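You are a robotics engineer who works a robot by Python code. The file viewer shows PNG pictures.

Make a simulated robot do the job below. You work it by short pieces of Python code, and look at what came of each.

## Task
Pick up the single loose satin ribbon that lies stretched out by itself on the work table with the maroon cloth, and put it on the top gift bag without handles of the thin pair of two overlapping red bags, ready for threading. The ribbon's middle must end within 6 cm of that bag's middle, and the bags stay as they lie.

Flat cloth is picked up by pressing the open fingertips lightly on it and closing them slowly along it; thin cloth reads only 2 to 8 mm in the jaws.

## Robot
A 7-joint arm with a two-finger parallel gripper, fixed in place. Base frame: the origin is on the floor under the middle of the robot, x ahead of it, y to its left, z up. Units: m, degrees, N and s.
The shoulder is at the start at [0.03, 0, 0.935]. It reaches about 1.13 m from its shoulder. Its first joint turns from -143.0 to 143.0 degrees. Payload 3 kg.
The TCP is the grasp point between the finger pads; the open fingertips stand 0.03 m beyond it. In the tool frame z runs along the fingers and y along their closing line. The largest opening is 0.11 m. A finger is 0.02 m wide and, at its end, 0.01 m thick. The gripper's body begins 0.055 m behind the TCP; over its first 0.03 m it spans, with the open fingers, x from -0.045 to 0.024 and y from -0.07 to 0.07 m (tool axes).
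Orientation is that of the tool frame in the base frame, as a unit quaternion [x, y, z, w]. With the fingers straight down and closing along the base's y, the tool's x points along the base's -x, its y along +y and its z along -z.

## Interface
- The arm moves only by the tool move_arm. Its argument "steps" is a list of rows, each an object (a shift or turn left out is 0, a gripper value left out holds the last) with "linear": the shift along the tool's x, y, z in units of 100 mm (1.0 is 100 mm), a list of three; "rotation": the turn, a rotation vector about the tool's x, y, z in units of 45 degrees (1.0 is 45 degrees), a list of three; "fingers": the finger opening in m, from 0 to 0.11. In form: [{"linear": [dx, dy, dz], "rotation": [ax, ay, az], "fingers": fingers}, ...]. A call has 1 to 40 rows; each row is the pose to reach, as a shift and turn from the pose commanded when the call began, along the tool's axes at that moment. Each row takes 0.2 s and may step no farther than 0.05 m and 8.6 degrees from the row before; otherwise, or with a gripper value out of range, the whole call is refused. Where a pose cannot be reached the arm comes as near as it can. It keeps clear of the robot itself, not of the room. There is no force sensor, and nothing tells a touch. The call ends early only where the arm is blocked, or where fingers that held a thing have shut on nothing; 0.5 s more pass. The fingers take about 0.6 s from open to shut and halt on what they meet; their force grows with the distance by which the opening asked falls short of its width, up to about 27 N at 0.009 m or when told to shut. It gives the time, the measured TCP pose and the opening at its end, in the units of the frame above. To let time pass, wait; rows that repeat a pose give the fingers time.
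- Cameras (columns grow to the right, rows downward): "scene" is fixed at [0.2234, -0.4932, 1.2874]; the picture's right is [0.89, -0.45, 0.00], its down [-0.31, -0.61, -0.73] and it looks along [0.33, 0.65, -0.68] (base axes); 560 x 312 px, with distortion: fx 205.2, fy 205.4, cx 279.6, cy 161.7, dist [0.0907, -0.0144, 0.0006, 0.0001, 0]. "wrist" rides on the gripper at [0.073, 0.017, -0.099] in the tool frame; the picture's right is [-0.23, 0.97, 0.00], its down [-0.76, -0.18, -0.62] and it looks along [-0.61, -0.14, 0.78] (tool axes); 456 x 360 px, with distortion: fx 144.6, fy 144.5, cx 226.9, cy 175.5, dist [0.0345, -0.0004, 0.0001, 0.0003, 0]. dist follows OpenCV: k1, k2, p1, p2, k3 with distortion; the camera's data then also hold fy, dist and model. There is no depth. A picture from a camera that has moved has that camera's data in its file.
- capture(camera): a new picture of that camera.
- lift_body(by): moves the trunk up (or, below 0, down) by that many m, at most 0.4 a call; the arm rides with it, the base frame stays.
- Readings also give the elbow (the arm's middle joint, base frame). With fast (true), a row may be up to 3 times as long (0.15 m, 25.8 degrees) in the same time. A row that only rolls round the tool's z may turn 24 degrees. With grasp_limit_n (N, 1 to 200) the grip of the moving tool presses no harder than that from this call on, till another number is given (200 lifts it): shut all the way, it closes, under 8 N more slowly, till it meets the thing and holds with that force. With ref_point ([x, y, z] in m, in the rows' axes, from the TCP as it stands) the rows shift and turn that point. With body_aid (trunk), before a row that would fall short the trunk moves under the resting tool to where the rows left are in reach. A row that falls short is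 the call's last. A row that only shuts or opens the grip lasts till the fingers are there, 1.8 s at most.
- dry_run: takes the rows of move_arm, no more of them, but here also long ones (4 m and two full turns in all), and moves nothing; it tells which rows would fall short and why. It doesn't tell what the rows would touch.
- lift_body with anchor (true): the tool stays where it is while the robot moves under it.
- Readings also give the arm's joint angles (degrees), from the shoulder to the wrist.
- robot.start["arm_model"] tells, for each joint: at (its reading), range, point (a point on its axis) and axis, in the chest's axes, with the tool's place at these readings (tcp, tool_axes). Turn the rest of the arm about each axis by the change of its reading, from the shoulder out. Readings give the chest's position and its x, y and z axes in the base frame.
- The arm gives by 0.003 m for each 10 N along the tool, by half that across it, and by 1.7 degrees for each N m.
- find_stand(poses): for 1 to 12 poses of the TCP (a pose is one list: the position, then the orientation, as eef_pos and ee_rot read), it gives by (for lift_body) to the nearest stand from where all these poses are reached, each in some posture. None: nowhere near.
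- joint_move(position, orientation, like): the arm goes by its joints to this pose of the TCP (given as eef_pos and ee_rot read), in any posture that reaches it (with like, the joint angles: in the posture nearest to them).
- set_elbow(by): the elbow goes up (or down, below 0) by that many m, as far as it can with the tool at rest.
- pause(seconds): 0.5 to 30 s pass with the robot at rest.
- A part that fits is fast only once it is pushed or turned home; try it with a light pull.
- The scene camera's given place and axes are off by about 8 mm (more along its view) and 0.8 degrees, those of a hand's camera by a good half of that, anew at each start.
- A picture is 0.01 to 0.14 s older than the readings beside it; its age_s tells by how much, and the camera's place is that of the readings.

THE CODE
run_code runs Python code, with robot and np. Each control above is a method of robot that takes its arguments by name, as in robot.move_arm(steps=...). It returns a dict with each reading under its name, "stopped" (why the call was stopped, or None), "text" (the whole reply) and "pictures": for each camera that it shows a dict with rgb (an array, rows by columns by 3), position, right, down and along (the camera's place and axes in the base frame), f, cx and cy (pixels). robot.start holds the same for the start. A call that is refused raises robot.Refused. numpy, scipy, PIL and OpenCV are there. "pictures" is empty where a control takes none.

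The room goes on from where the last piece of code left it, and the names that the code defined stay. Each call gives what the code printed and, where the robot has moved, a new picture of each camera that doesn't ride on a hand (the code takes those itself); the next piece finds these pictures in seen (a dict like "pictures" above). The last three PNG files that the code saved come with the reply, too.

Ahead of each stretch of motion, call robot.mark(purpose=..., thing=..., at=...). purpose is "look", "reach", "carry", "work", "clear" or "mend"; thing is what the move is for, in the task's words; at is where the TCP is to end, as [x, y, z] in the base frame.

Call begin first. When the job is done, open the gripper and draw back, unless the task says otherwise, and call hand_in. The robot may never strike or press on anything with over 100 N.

Request:
begin()

```text
The code runs in /workdir/runs/start0.
time: 0.0
eef_pos: [0.5026, 0.393, 0.9856]
ee_rot: [0.0, 1.0, 0.0, -0.001]
grip_width: 0.1099
joint angles: [-38.0, 14.8, -1.6, 16.8, 2.4, 22.7, 39.3]
elbow: [0.3436, 0.2634, 1.3494]
trunk travel left (down, up): [-0.313, 0.177]
chest position: [0.0008, -0.0001, 1.0184]
chest axes: [[1.0, -0.0002, -0.0005], [0.0002, 1.0, -0.0001], [0.0005, 0.0001, 1.0]]
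at 0 s; pictures: scene
```

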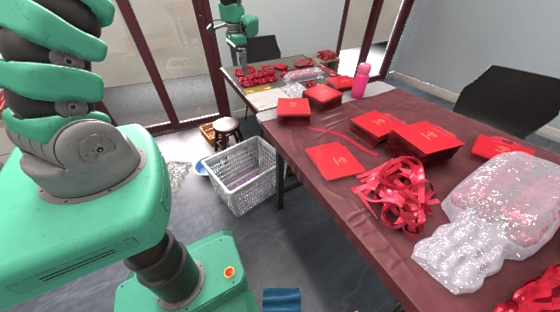

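```python
from PIL import Image
import cv2, json
print(robot.start.keys())
for k,v in robot.start.items():
    if k!='pictures': print(k, v)
s = robot.capture(camera='scene')
w = robot.capture(camera='wrist')
ps = s['pictures']['scene']; pw = w['pictures']['wrist']
for p in (ps,pw):
    print({k:(v if k!='rgb' else v.shape) for k,v in p.items()})
Image.fromarray(ps['rgb']).resize((1680,936),Image.LANCZOS).save('scene0.png')
Image.fromarray(pw['rgb']).resize((1368,1080),Image.LANCZOS).save('wrist0.png')
Image.fromarray(ps['rgb'][80:220,260:480]).resize((1540,980),Image.BICUBIC).save('scene0c.png')
```

```text
dict_keys(['stopped', 'text', 'time', 'eef_pos', 'ee_rot', 'grip_width', 'joint angles', 'elbow', 'trunk travel left (down, up)', 'chest position', 'chest axes', 'pictures', 'arm_model'])
stopped None
text time: 0.0
eef_pos: [0.5026, 0.393, 0.9856]
ee_rot: [0.0, 1.0, 0.0, -0.001]
grip_width: 0.1099
joint angles: [-38.0, 14.8, -1.6, 16.8, 2.4, 22.7, 39.3]
elbow: [0.3436, 0.2634, 1.3494]
trunk travel left (down, up): [-0.313, 0.177]
chest position: [0.0008, -0.0001, 1.0184]
chest axes: [[1.0, -0.0002, -0.0005], [0.0002, 1.0, -0.0001], [0.0005, 0.0001, 1.0]]
time 0.0
eef_pos [0.5026, 0.393, 0.9856]
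ee_rot [0.0, 1.0, 0.0, -0.001]
grip_width 0.1099
joint angles [-38.0, 14.8, -1.6, 16.8, 2.4, 22.7, 39.3]
elbow [0.3436, 0.2634, 1.3494]
trunk travel left (down, up) [-0.313, 0.177]
chest position [0.0008, -0.0001, 1.0184]
chest axes [[1.0, -0.0002, -0.0005], [0.0002, 1.0, -0.0001], [0.0005, 0.0001, 1.0]]
arm_model {'at': [-37.97, 14.81, -1.56, 16.83, 2.39, 22.74, 39.3], 'range': [[-141.0, 141.0], [-24.0, 37.0], [-36.0, 36.0], [-17.0, 37.0], [-164.0, 164.0], [-39.0, 39.0], [-172.0, 172.0]], 'point': [[0.0295, -0.0001, -0.0835], [0.0719, 0.0331, 0.1337], [0.1501, 0.0966, 0.2365], [0.3431, 0.2643, 0.331], [0.3949, 0.3066, 0.3044], [0.5017, 0.3938, 0.1642], [0.5017, 0.3938, 0.1042]], 'axis': [[0.0005, 0.0001, -1.0], [-1.8456, 2.3651, -0.0009], [1.1267, 0.8787, -1.3994], [-2.577, 3.0552, -0.1564], [0.7193, 0.5877, -0.3704], [-1.8985, 2.3229, -0.0008], [0.0006, 0.0001, -1.0]], 'slides': [False, False, False, False, False, False, False], 'tcp': [0.5018, 0.3938, -0.0308], 'tool_axes': [[-1.0, 0.0006, -0.0006], [0.0006, 1.0, 0.0001], [0.0006, 0.0001, -1.0]]}
{'position': array([ 0.2234, -0.4932,  1.2874]), 'right': array([ 0.8926, -0.4509,  0.    ]), 'down': array([-0.3088, -0.6112, -0.7288]), 'along': array([ 0.3286,  0.6505, -0.6847]), 'f': 205.2, 'cx': 279.6, 'cy': 161.7, 'fy': 205.4, 'dist': array([ 0.0907, -0.0144,  0.0006,  0.0001,  0.    ]), 'model': 'radial', 'age_s': 0.104, 'rgb': (312, 560, 3)}
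{'position': array([0.4299, 0.4118, 1.0857]), 'right': array([2.262e-01, 9.740e-01, 4.000e-04]), 'down': array([ 0.762 , -0.1771,  0.6228]), 'along': array([ 0.6068, -0.1406, -0.7824]), 'f': 144.6, 'cx': 226.9, 'cy': 175.5, 'fy': 144.5, 'dist': array([ 0.0345, -0.0004,  0.0001,  0.0003,  0.    ]), 'model': 'radial', 'age_s': 0.023, 'rgb': (360, 456, 3)}
at 0 s; pictures: scene0.png, wrist0.png, scene0c.png
```

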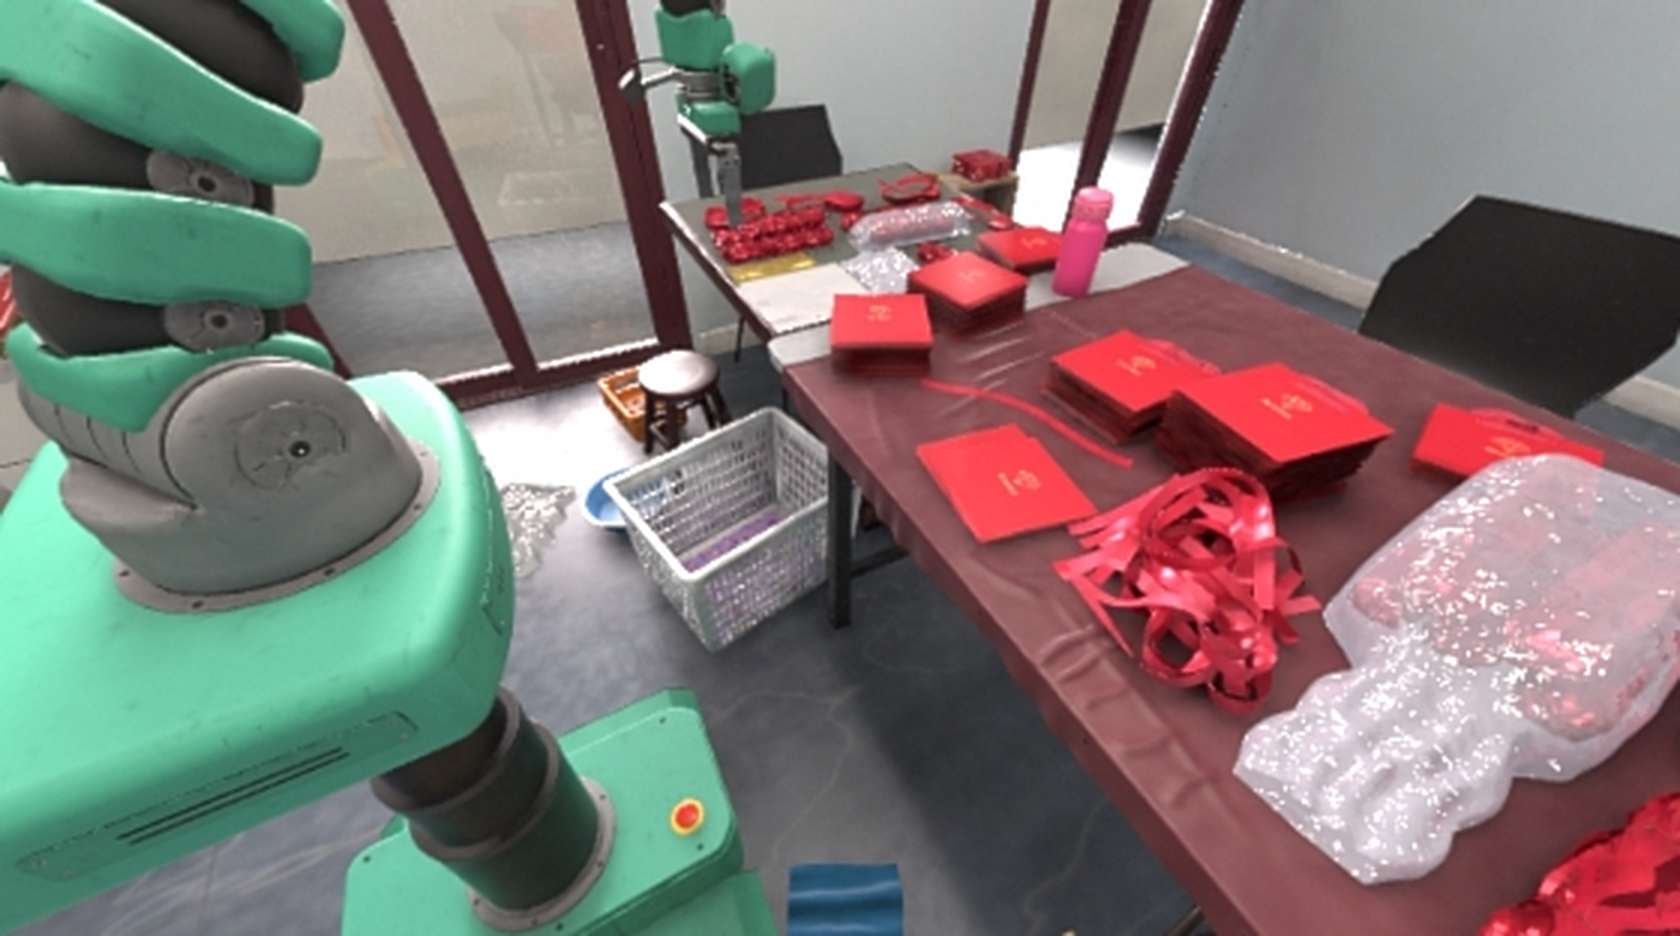

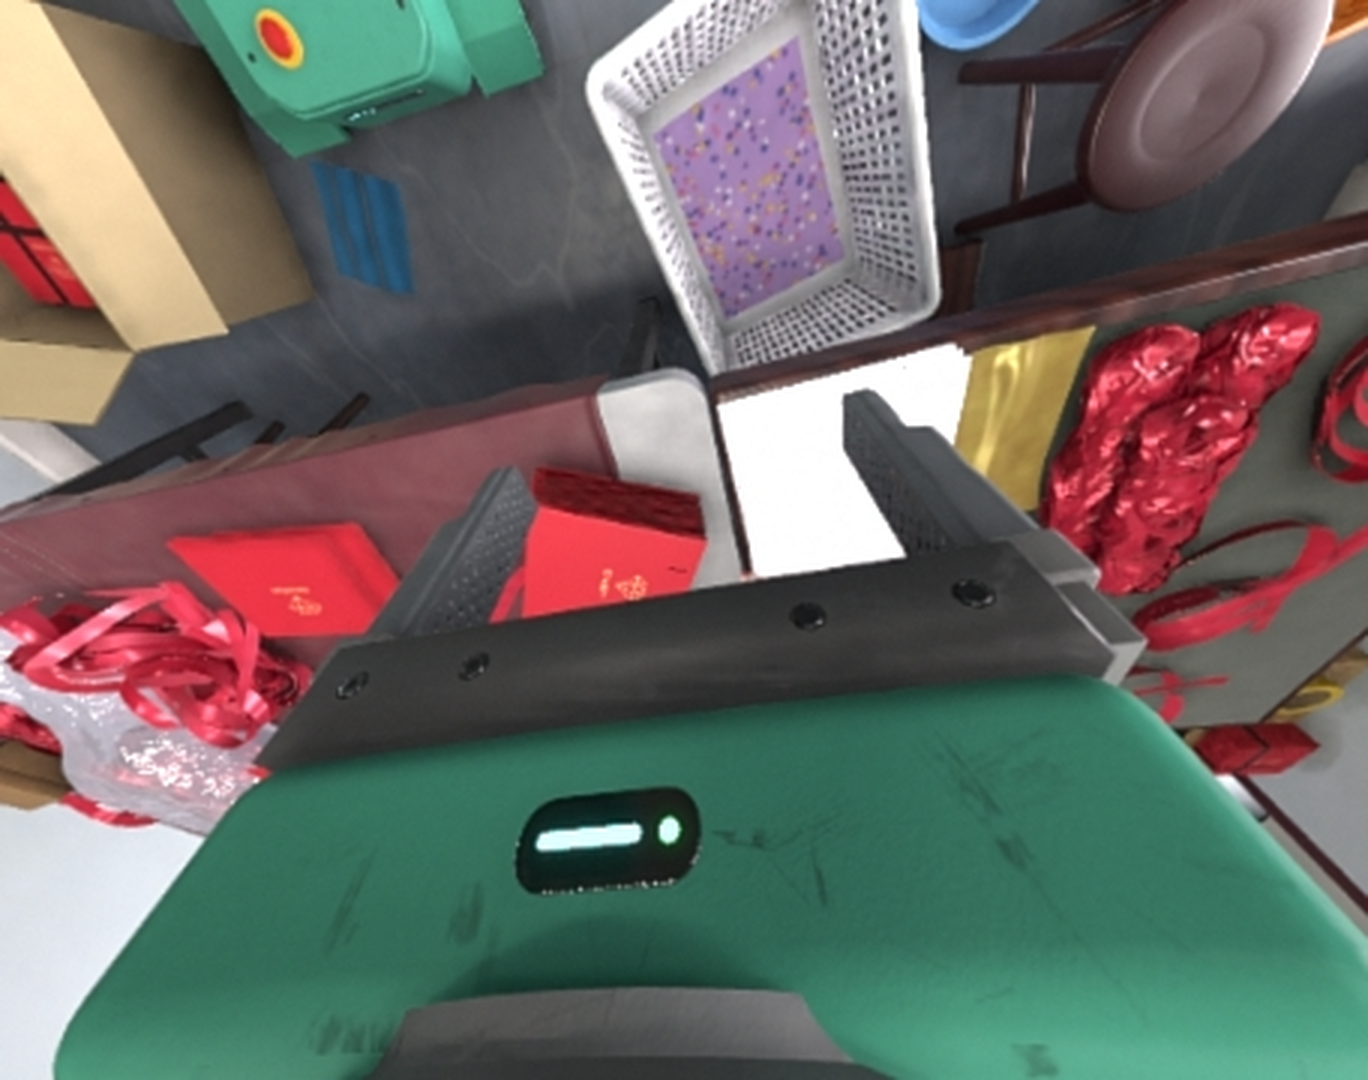

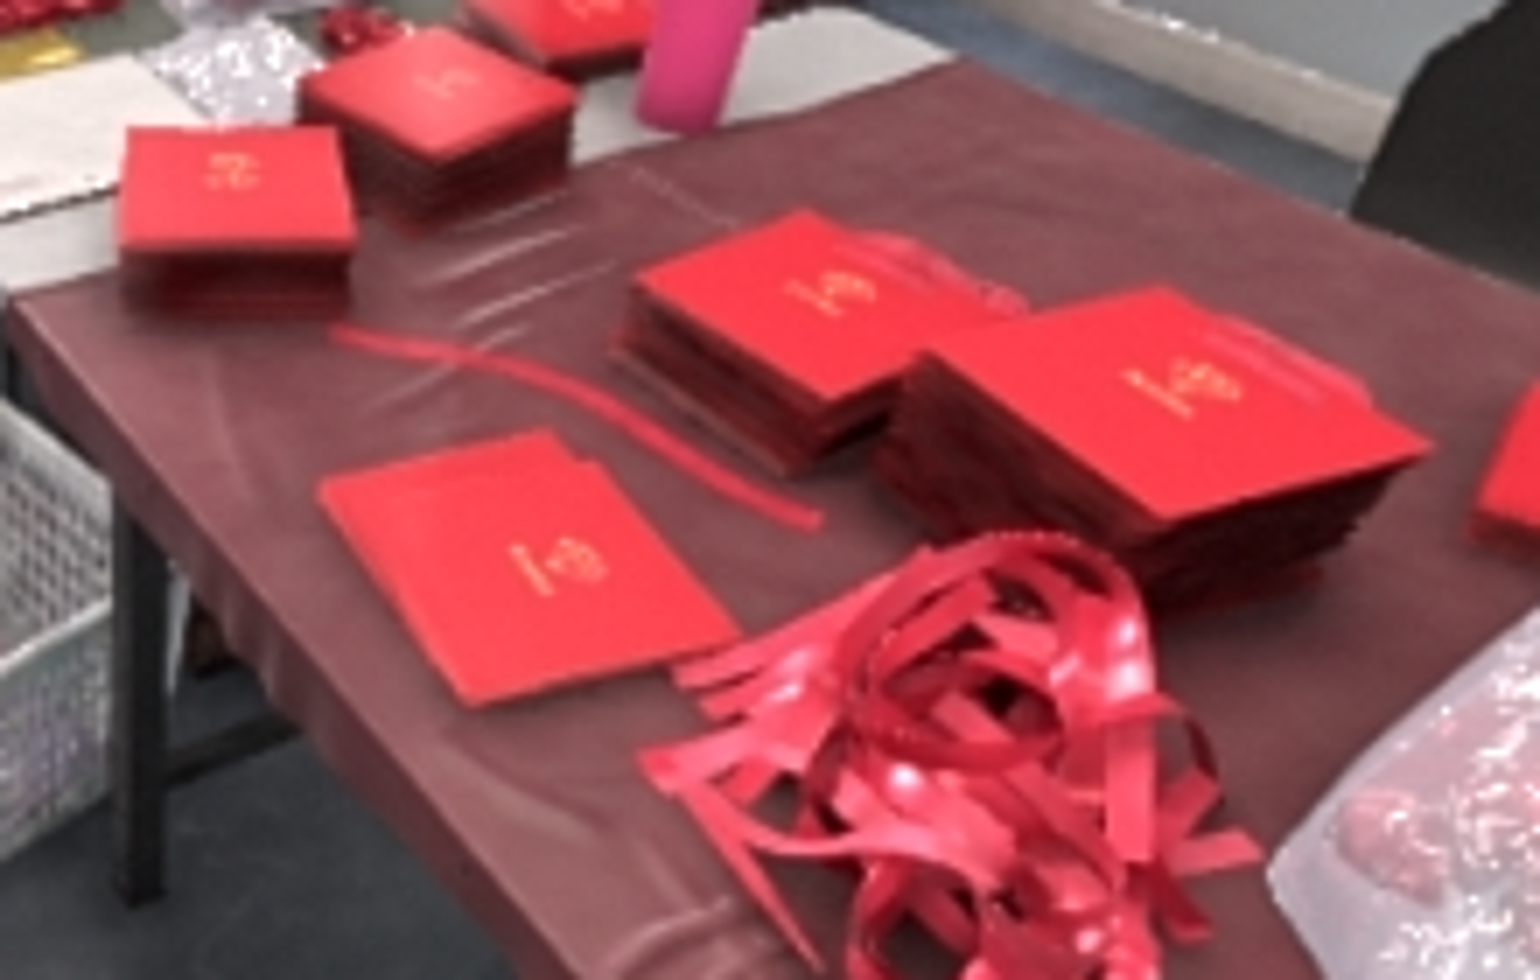

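```python
from scipy.spatial.transform import Rotation as R
def KD(p): return np.array([[p['f'],0,p['cx']],[0,p['fy'],p['cy']],[0,0,1.]]), np.array(p['dist'],float)
def RM(p): return np.stack([p['right'],p['down'],p['along']],1)
def ray(p,uv):
    K,D=KD(p)
    n=cv2.undistortPointsIter(np.array(uv,float).reshape(1,1,2),K,D,None,None,(3,100,1e-9)).ravel()
    d=RM(p)@np.array([n[0],n[1],1.]); return np.array(p['position']), d/np.linalg.norm(d)
def onz(p,uv,z):
    o,d=ray(p,uv); return o+d*(z-o[2])/d[2]
def proj(p,X):
    K,D=KD(p); Xc=(np.atleast_2d(X)-p['position'])@RM(p)
    return cv2.projectPoints(Xc.astype(float),np.zeros(3),np.zeros(3),K,D)[0].reshape(-1,2)
def tri(obs):
    A=np.zeros((3,3));b=np.zeros(3);rs=[ray(p,uv) for p,uv in obs]
    for o,d in rs:
        M=np.eye(3)-np.outer(d,d);A+=M;b+=M@o
    X=np.linalg.solve(A,b)
    return X,[np.linalg.norm(np.cross(X-o,d)) for o,d in rs]
sc=lambda u,v:(260+u/7-.5,80+v/7-.5)
w3=lambda u,v:(u/3-.5,v/3-.5)
for n,a,b in [('lowbag',sc(318,487),w3(357,523)),('topbag',sc(470,705),w3(166,541)),('cloth',sc(10,297),w3(597,395)),('stackA',sc(120,247),w3(538,505)),('stackB',sc(128,128),w3(706,541))]:
    print(n,tri([(ps,a),(pw,b)]))
def ortho(p,z,x0,x1,y0,y1,res=0.001):
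    xs=np.arange(x1,x0,-res); ys=np.arange(y1,y0,-res)
    X,Y=np.meshgrid(xs,ys,indexing='ij')
    P=np.stack([X.ravel(),Y.ravel(),np.full(X.size,z)],1)
    Xc=(P-p['position'])@RM(p); K,D=KD(p)
    x=Xc[:,0]/Xc[:,2];y=Xc[:,1]/Xc[:,2];r2=x*x+y*y
    g=1+D[0]*r2+D[1]*r2*r2
    u=(x*g+2*D[2]*x*y+D[3]*(r2+2*x*x))*K[0,0]+K[0,2]; v=(y*g+D[2]*(r2+2*y*y)+2*D[3]*x*y)*K[1,1]+K[1,2]
    bad=(Xc[:,2]<=0)|(r2>5); u[bad]=-10
    im=cv2.remap(p['rgb'],u.reshape(X.shape).astype('f4'),v.reshape(X.shape).astype('f4'),cv2.INTER_CUBIC)
    return im
def grid(im,x0,x1,y0,y1,res,step=0.05):
    im=im.copy()
    for x in np.arange(np.ceil(x0/step)*step,x1,step):
        r=int(round((x1-x)/res)); cv2.putText(im,'%.2f'%x,(2,r),0,0.45,(255,255,0),1)
        for y in np.arange(np.ceil(y0/step)*step,y1,step):
            c=int(round((y1-y)/res)); cv2.drawMarker(im,(c,r),(0,255,255),0,6,1)
    for y in np.arange(np.ceil(y0/step)*step,y1,step):
        c=int(round((y1-y)/res)); cv2.putText(im,'%.2f'%y,(c-15,14),0,0.45,(255,255,0),1)
    return im
```

```text
lowbag (array([0.6137611 , 0.04385111, 0.74493902]), [np.float64(0.002056503010236833), np.float64(0.0020565030102367137)])
topbag (array([ 0.58946438, -0.13838958,  0.74891401]), [np.float64(0.0032431887189270465), np.float64(0.00324318871892696)])
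cloth (array([0.5378122 , 0.31636784, 0.74505136]), [np.float64(0.007227413844790496), np.float64(0.0072274138447904045)])
stackA (array([0.5928751 , 0.25640934, 0.80211937]), [np.float64(0.006844378412043328), np.float64(0.006844378412043305)])
stackB (array([0.65573568, 0.37906573, 0.81333197]), [np.float64(0.002409631421179689), np.float64(0.0024096314211796764)])
at 0 s; pictures: none, as the robot has not moved
```

```python
B=(0.45,1.1,-0.35,0.45)
Image.fromarray(grid(ortho(ps,0.745,*B,res=0.0006),*B,0.0006)).save('o_s.png')
Image.fromarray(grid(ortho(pw,0.745,*B,res=0.0006),*B,0.0006)).save('o_w.png')
rib=np.array([onz(ps,sc(*a),0.745) for a in [(332,335),(400,347),(470,358),(520,368),(570,390),(620,415),(680,455),(740,490),(822,523)]])
print(rib.round(3)); L=np.r_[0,np.cumsum(np.linalg.norm(np.diff(rib,axis=0),axis=1))];print(L)
print([np.interp(L[-1]/2,L,rib[:,i]) for i in range(2)])
```

```text
[[ 0.703  0.174  0.745]
 [ 0.736  0.141  0.745]
 [ 0.769  0.11   0.745]
 [ 0.79   0.086  0.745]
 [ 0.803  0.052  0.745]
 [ 0.814  0.018  0.745]
 [ 0.819 -0.029  0.745]
 [ 0.826 -0.07   0.745]
 [ 0.845 -0.112  0.745]]
[0.         0.04565173 0.09123377 0.12345201 0.15949935 0.19572357
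 0.24308219 0.28434296 0.33074365]
[np.float64(0.8049446907214073), np.float64(0.04684027470817518)]
at 0 s; pictures: o_s.png, o_w.png
```

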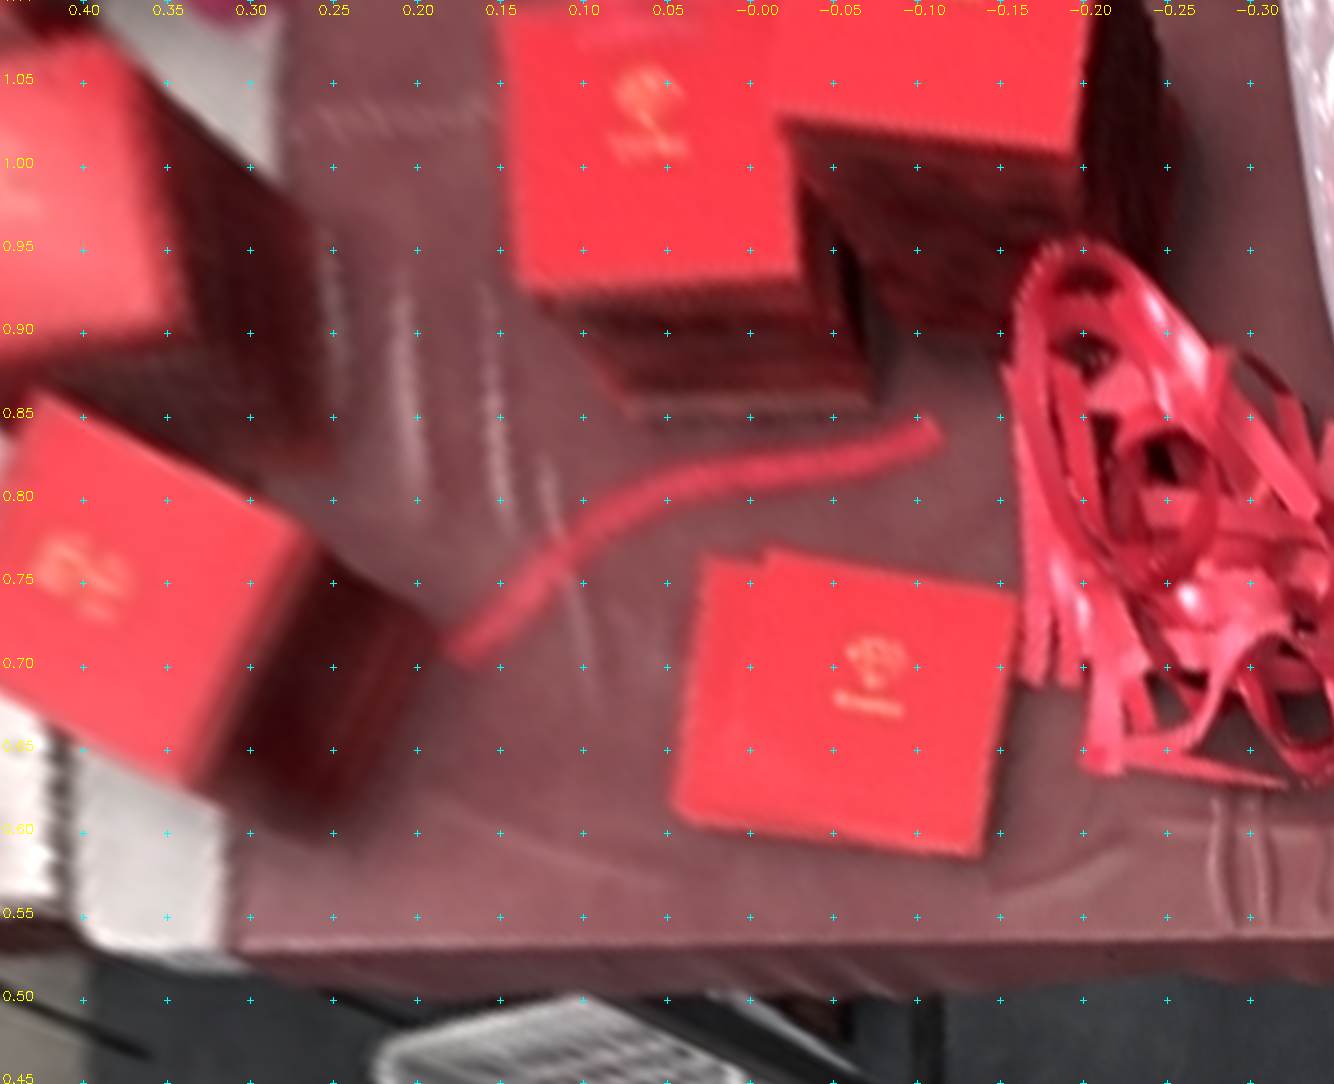

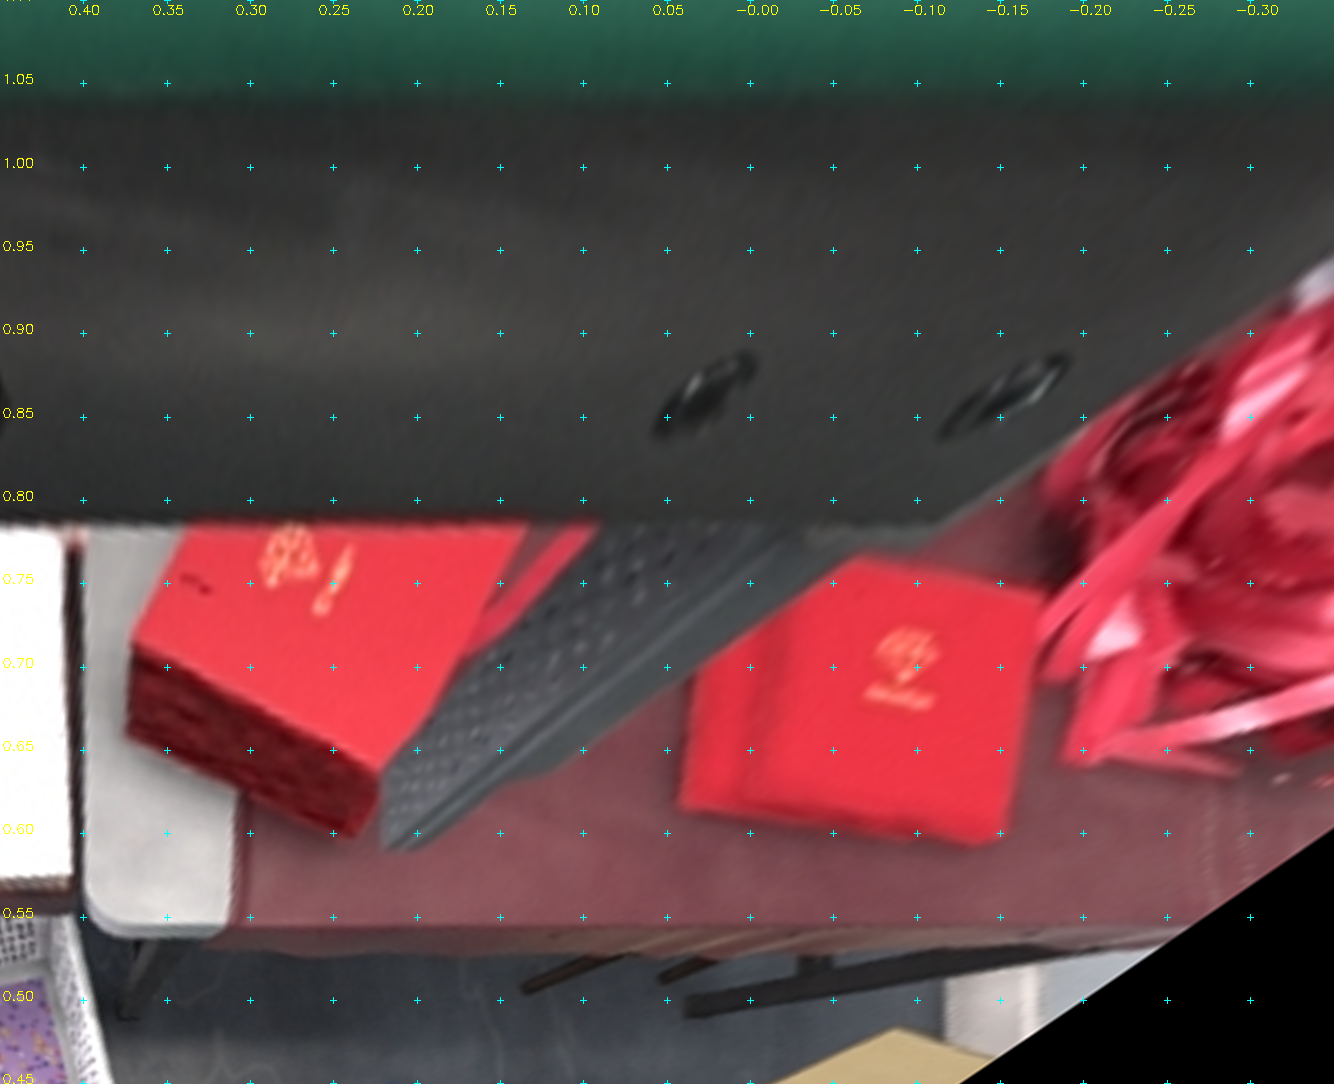

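```python
from scipy.spatial.transform import Slerp
R0=R.from_quat([0,1,0,0])
def ori(yaw): return R.from_euler('z',yaw,degrees=True)*R0
cmdP=np.array(robot.start['eef_pos'],float); cmdR=R.from_quat(robot.start['ee_rot'])
def rows_for(poses):
    out=[]
    for P,Q,f in poses:
        r={'linear':(cmdR.inv().apply(np.array(P)-cmdP)/0.1).tolist(),'rotation':((cmdR.inv()*Q).as_rotvec(degrees=True)/45).tolist()}
        if f is not None: r['fingers']=float(f)
        out.append(r)
    return out
def go(poses,**kw):
    global cmdP,cmdR
    r=robot.move_arm(steps=rows_for(poses),**kw)
    cmdP=np.array(poses[-1][0],float); cmdR=poses[-1][1]
    print(r['text']); print('cmd',cmdP.round(4),'err',(np.array(r['eef_pos'])-cmdP).round(4),'rot err',(R.from_quat(r['ee_rot'])*cmdR.inv()).as_rotvec(degrees=True).round(2))
    return r
for yaw in (19,-71):
    Q=ori(yaw)
    print(robot.dry_run(steps=rows_for([([0.76,0.09,0.89],Q,0.06),([0.805,0.047,0.82],Q,None),([0.805,0.047,0.77],Q,None),([0.79,0.04,0.97],Q,None),([0.68,-0.078,0.97],Q,None),([0.68,-0.078,0.79],Q,None)]))['text'])
```

```text
would fall short: row 2, 3, 4 (row 2: the arm can't take that pose from this posture; short by 0.005 m and 0.0 degrees; another posture of the arm reaches the last pose; with body_aid the robot looks for a place from which the rows are in reach)
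would fall short: row 3, 4 (row 3: the arm can't take that pose from this posture; short by 0.05 m and 0.0 degrees; another posture of the arm reaches the last pose; with body_aid the robot looks for a place from which the rows are in reach)
at 0 s; pictures: scene
```

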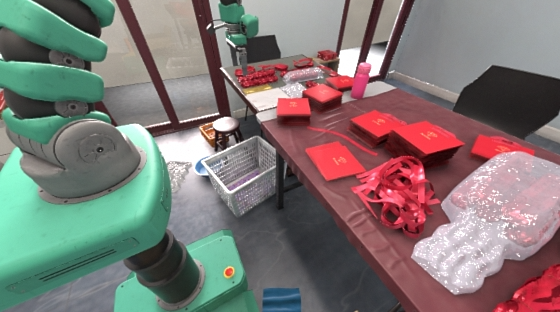

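```python
def pose(P,Q): return list(map(float,P))+Q.as_quat().tolist()
for yaw in (19,-71):
    Q=ori(yaw)
    for Ps in ([[0.805,0.047,0.82]],[[0.805,0.047,0.77]],[[0.79,0.04,0.97]],[[0.68,-0.078,0.97]],[[0.68,-0.078,0.79]],[[0.805,0.047,0.82],[0.805,0.047,0.77],[0.78,0.03,0.95],[0.68,-0.078,0.97],[0.68,-0.078,0.79]]):
        r=robot.find_stand(poses=[pose(P,Q) for P in Ps]); print(yaw,Ps,r['text'])
```

```text
19 [[0.805, 0.047, 0.82]] by: None
19 [[0.805, 0.047, 0.77]] by: None
19 [[0.79, 0.04, 0.97]] by: 0.1
19 [[0.68, -0.078, 0.97]] by: 0.0
19 [[0.68, -0.078, 0.79]] by: 0.0
19 [[0.805, 0.047, 0.82], [0.805, 0.047, 0.77], [0.78, 0.03, 0.95], [0.68, -0.078, 0.97], [0.68, -0.078, 0.79]] by: None
-71 [[0.805, 0.047, 0.82]] by: None
-71 [[0.805, 0.047, 0.77]] by: None
-71 [[0.79, 0.04, 0.97]] by: 0.1
-71 [[0.68, -0.078, 0.97]] by: 0.0
-71 [[0.68, -0.078, 0.79]] by: 0.0
-71 [[0.805, 0.047, 0.82], [0.805, 0.047, 0.77], [0.78, 0.03, 0.95], [0.68, -0.078, 0.97], [0.68, -0.078, 0.79]] by: None
at 0 s; pictures: scene
```

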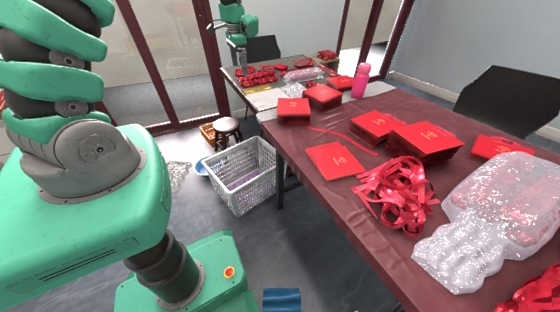

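```python
def ori(yaw,lean=0): return R.from_euler('z',yaw,degrees=True)*R.from_euler('y',-lean,degrees=True)*R0
print(ori(19,10).as_matrix().round(3))
for lean in (2,4,6,8,10,14):
    Q=ori(19,lean)
    print(lean,robot.dry_run(steps=rows_for([([0.76,0.09,0.89],Q,0.06),([0.805,0.047,0.82],Q,None),([0.805,0.047,0.77],Q,None),([0.80,0.047,0.85],Q,None),([0.77,0.03,0.96],Q,None),([0.68,-0.078,0.97],Q,None),([0.68,-0.078,0.79],Q,None)]))['text'])
    for x in (0.81,0.82,0.83):
        print('   ',x,robot.dry_run(steps=rows_for([([0.76,0.09,0.89],Q,0.06),([x,0.047,0.82],Q,None),([x,0.047,0.77],Q,None)]))['text'][:110])
Image.fromarray(pw['rgb'][115:225,110:370]).resize((1560,660),Image.BICUBIC).save('fing.png')
Image.fromarray(ps['rgb'][0:90,195:275]).resize((960,1080),Image.BICUBIC).save('fing_s.png')
```

```text
[[-0.931 -0.326  0.164]
 [-0.321  0.946  0.057]
 [-0.174  0.    -0.985]]
2 every row is in reach
    0.81 every row is in reach
    0.82 would fall short: row 2, 3 (row 2: the arm can't take that pose from this posture; short by 0.016 m and 0.0 de
    0.83 would fall short: row 2, 3 (row 2: the arm can't take that pose from this posture; short by 0.032 m and 0.0 de
4 every row is in reach
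    0.81 every row is in reach
    0.82 would fall short: row 3 (row 3: the arm can't take that pose from this posture; short by 0.03 m and 0.0 degree
    0.83 would fall short: row 2, 3 (row 2: the arm can't take that pose from this posture; short by 0.018 m and 0.0 de
6 every row is in reach
    0.81 every row is in reach
    0.82 every row is in reach
    0.83 would fall short: row 2, 3 (row 2: the arm can't take that pose from this posture; short by 0.005 m and 0.0 de
8 every row is in reach
    0.81 every row is in reach
    0.82 every row is in reach
    0.83 every row is in reach
10 every row is in reach
    0.81 every row is in reach
    0.82 every row is in reach
    0.83 every row is in reach
14 every row is in reach
    0.81 every row is in reach
    0.82 every row is in reach
    0.83 every row is in reach
at 0 s; pictures: scene, fing.png, fing_s.png
```

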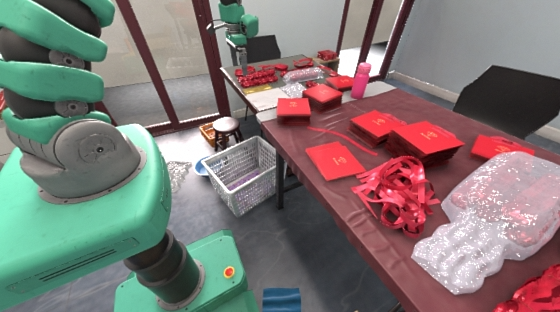

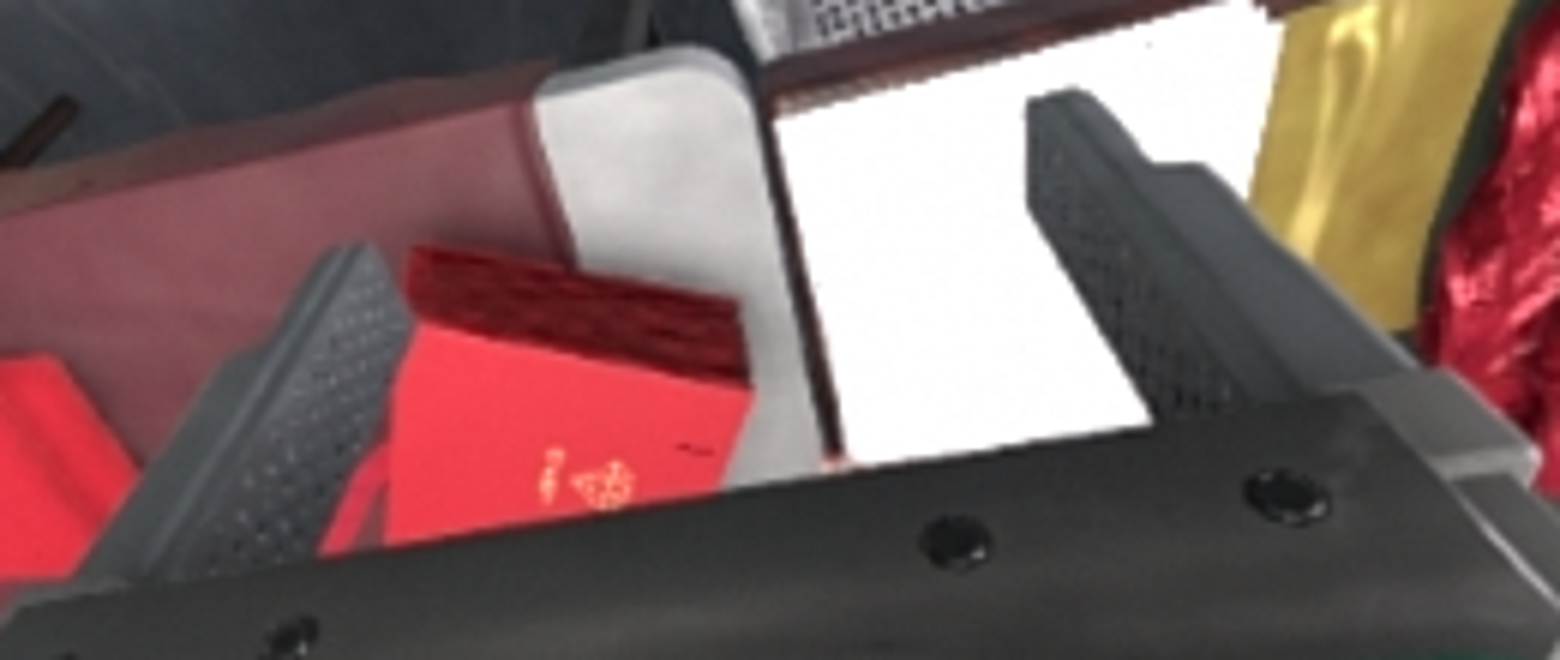

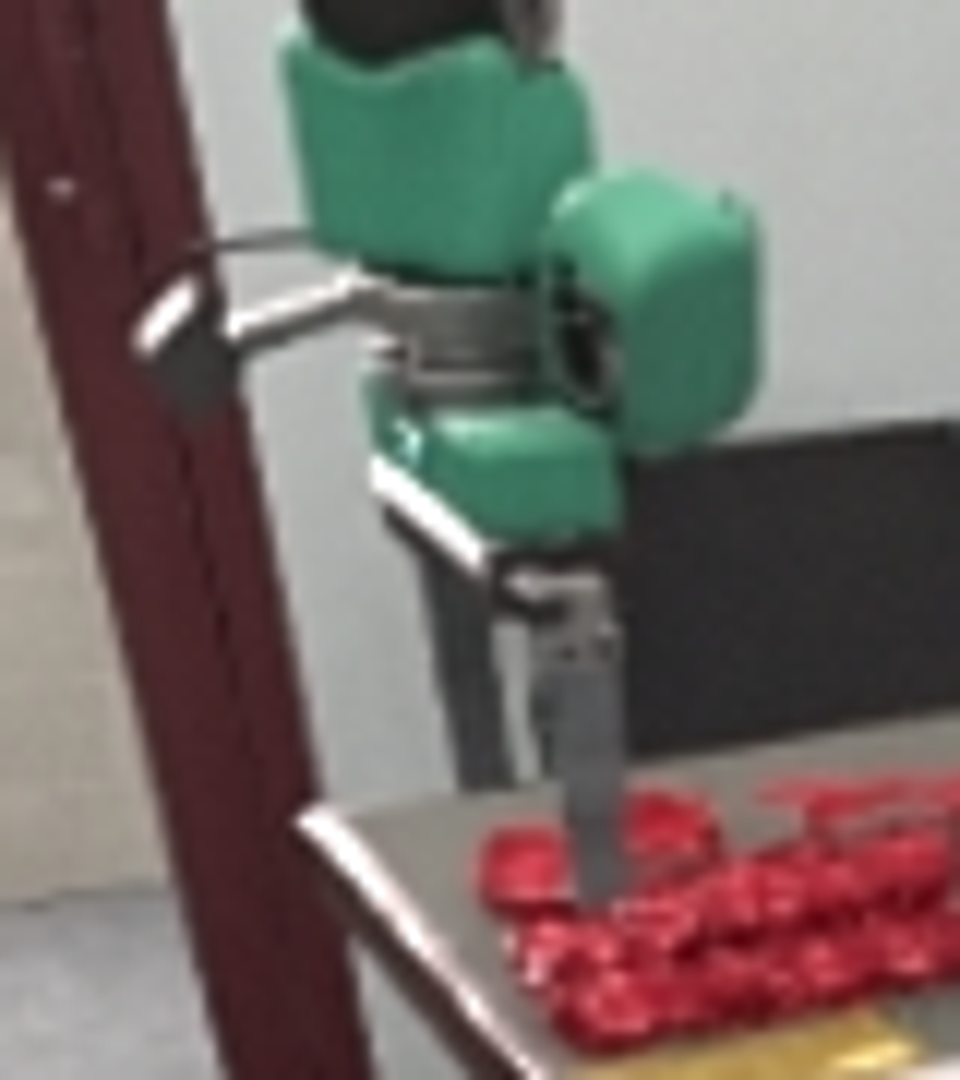

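```python
cmdF=0.11
def ease(t): return t*t*(3-2*t)
def seg(P1,Q1,n,f0=None,f1=None,P0=None,Q0=None):
    P0=cmdP if P0 is None else np.array(P0); Q0=cmdR if Q0 is None else Q0
    sl=Slerp([0,1],R.concatenate([Q0,Q1])); out=[]
    for i in range(1,n+1):
        s=ease(i/n); out.append((P0+(np.array(P1)-P0)*s,sl(min(s,1)),None if f1 is None else f0+(f1-f0)*s))
    return out
def snap(tag):
    w=robot.capture(camera='wrist'); s=robot.capture(camera='scene')
    pw=w['pictures']['wrist']; ps=s['pictures']['scene']
    views[tag]=dict(w=pw,s=ps,P=np.array(w['eef_pos']),Q=R.from_quat(w['ee_rot']),g=w['grip_width'])
    Image.fromarray(pw['rgb']).resize((1368,1080),Image.LANCZOS).save(f'w_{tag}.png')
    return pw,ps
views={'0':dict(w=pw,s=ps,P=cmdP.copy(),Q=cmdR,g=0.11)}
robot.mark(purpose='reach',thing='loose satin ribbon',at=[0.803,0.047,0.776])
r=go(seg([0.775,0.075,0.875],ori(19,4),15,0.11,0.06))
pw1,ps1=snap('1')
B=(0.52,0.98,-0.25,0.3)
Image.fromarray(grid(ortho(pw1,0.745,*B,res=0.0004),*B,0.0004)).save('o_w.png')
```

```text
time: 4.0
eef_pos: [0.7746, 0.0762, 0.8766]
ee_rot: [-0.164, 0.986, 0.007, 0.035]
grip_width: 0.0609
joint angles: [-18.4, 25.2, 9.0, 5.5, -3.1, 26.0, -17.6]
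elbow: [0.5298, 0.0641, 1.1916]
joints allow a turn about the tool's z of: [190.0, -170.0]
trunk travel left (down, up): [-0.313, 0.177]
chest position: [0.001, -0.0002, 1.0184]
chest axes: [[1.0, -0.0001, -0.0007], [0.0001, 1.0, 0.0], [0.0007, 0.0, 1.0]]
cmd [0.775 0.075 0.875] err [-0.0004  0.0012  0.0016] rot err [ 0.15 -0.04 -0.11]
Traceback (most recent call last):
  File "code7", line 19, in <module>
    pw1,ps1=snap('1')
            ~~~~^^^^^
  File "code7", line 13, in snap
    views[tag]=dict(w=pw,s=ps,P=np.array(w['eef_pos']),Q=R.from_quat(w['ee_rot']),g=w['grip_width'])
                                         ~^^^^^^^^^^^
KeyError: 'eef_pos'
at 4 s; pictures: scene
```

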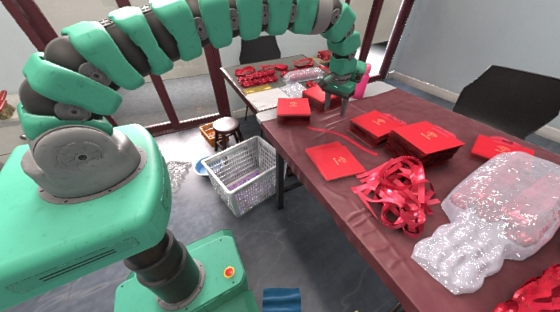

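```python
def snap(tag):
    w=robot.capture(camera='wrist'); s=robot.capture(camera='scene')
    pw=w['pictures']['wrist']; ps=s['pictures']['scene']
    views[tag]=dict(w=pw,s=ps,P=np.array(r['eef_pos']),Q=R.from_quat(r['ee_rot']),g=r['grip_width'])
    Image.fromarray(pw['rgb']).resize((1368,1080),Image.LANCZOS).save(f'w_{tag}.png')
    return pw,ps
pw1,ps1=snap('1')
print({k:v for k,v in pw1.items() if k!='rgb'})
B=(0.52,0.98,-0.25,0.3)
Image.fromarray(grid(ortho(pw1,0.745,*B,res=0.0004),*B,0.0004)).save('o_w.png')
Image.fromarray(grid(ortho(ps1,0.745,*B,res=0.0004),*B,0.0004)).save('o_s.png')
```

```text
{'position': array([0.6934, 0.0664, 0.9698]), 'right': array([-0.101 ,  0.9947,  0.0185]), 'down': array([0.735 , 0.0621, 0.6752]), 'along': array([ 0.6705,  0.0818, -0.7374]), 'f': 144.6, 'cx': 226.9, 'cy': 175.5, 'fy': 144.5, 'dist': array([ 0.0345, -0.0004,  0.0001,  0.0003,  0.    ]), 'model': 'radial', 'age_s': 0.035}
at 4 s; pictures: w_1.png, o_w.png, o_s.png
```

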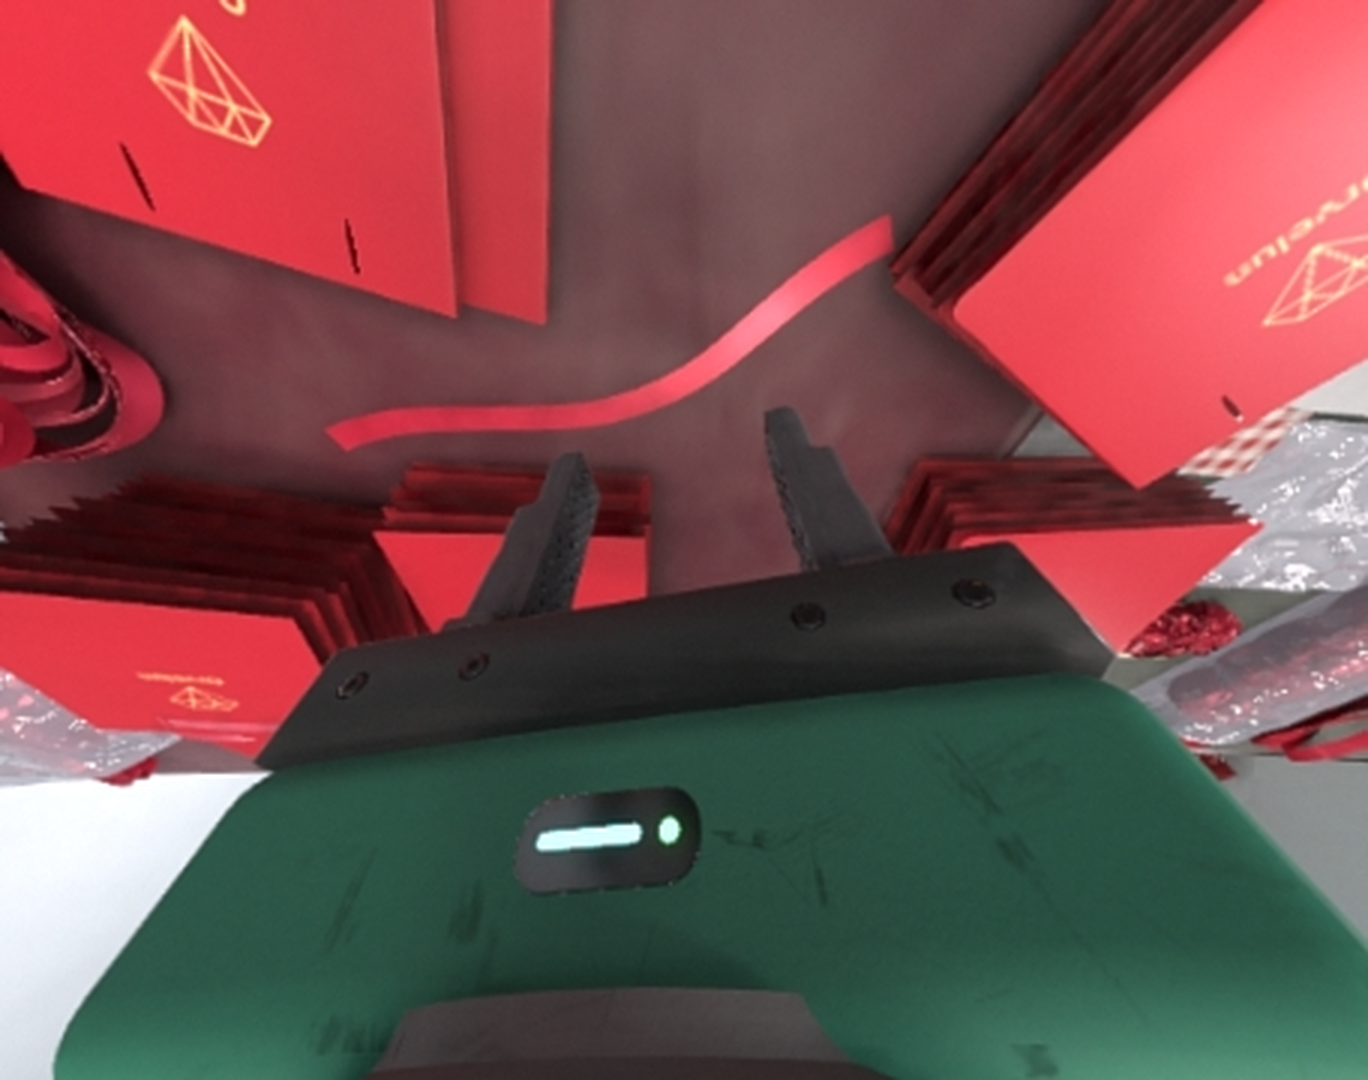

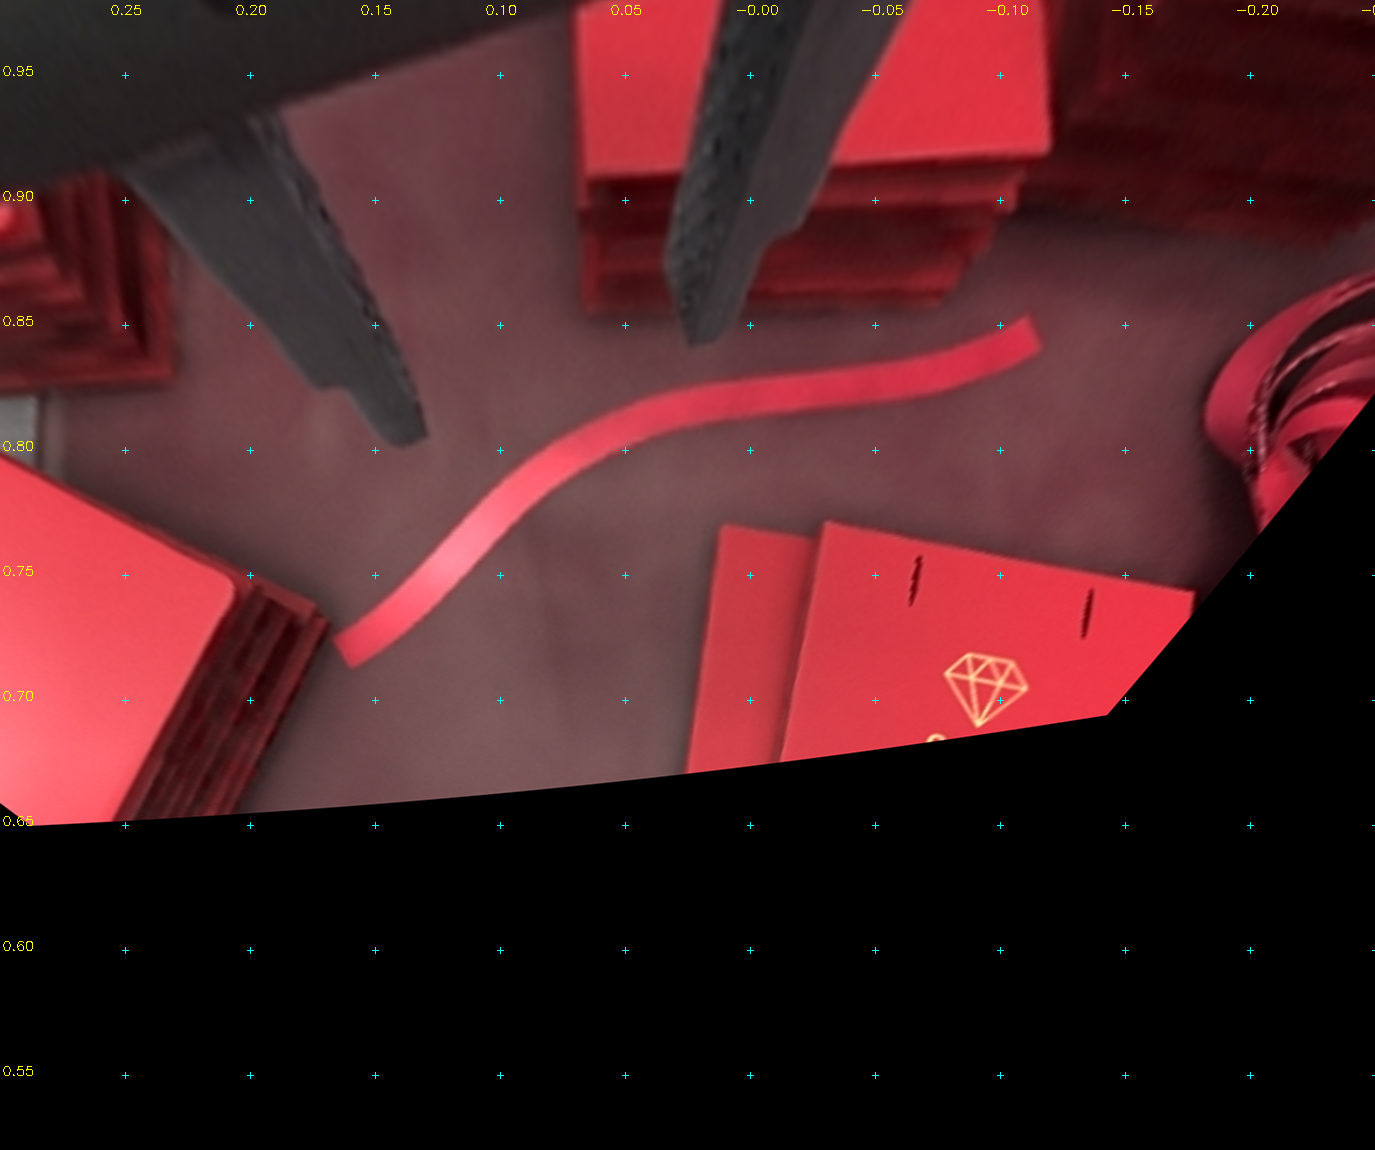

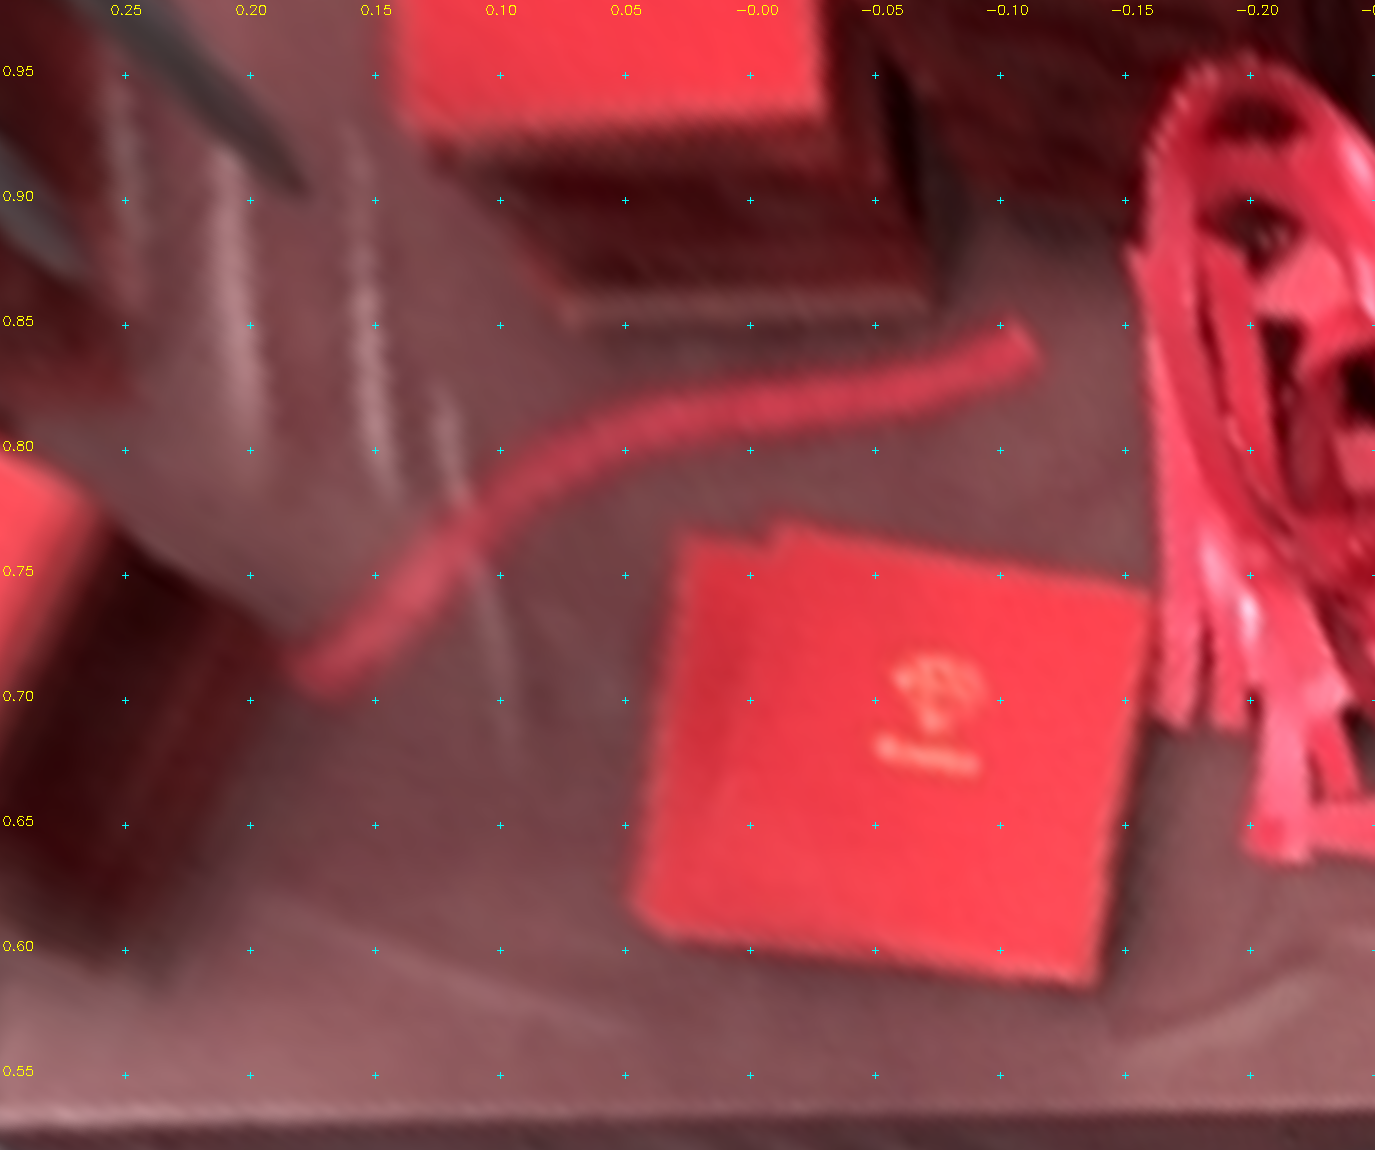

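```python
def crop(p,u0,v0,u1,v1,s,name):
    Image.fromarray(p['rgb'][v0:v1,u0:u1]).resize(((u1-u0)*s,(v1-v0)*s),Image.BICUBIC).save(name)
    return lambda u,v:(u0+u/s-.5,v0+v/s-.5)
def intool(view,uv,z=0.03):
    o,d=ray(view['w'],uv); o=view['Q'].inv().apply(o-view['P']); d=view['Q'].inv().apply(d)
    return o+d*(z-o[2])/d[2]
f6=lambda u,v:(110+u/6-.5,115+v/6-.5)
for uv in [(370,241),(412,322),(1028,100),(1028,205)]: print(intool(views['0'],f6(*uv)).round(4))
for uv in [(582,453),(599,490),(765,411),(767,450)]: print(intool(views['1'],w3(*uv)).round(4))
c1=crop(pw1,100,60,310,180,7,'c1.png')
c0=crop(pw,45,165,185,220,11,'c0.png')
cs=crop(ps1,298,118,388,188,16,'cs.png')
```

```text
[ 0.0113 -0.0541  0.03  ]
[-0.006  -0.0545  0.03  ]
[0.0113 0.0554 0.03  ]
[-0.0071  0.0555  0.03  ]
[ 0.012  -0.0312  0.03  ]
[-0.0032 -0.0308  0.03  ]
[0.0129 0.0296 0.03  ]
[-0.0008  0.0288  0.03  ]
at 4 s; pictures: c1.png, c0.png, cs.png
```

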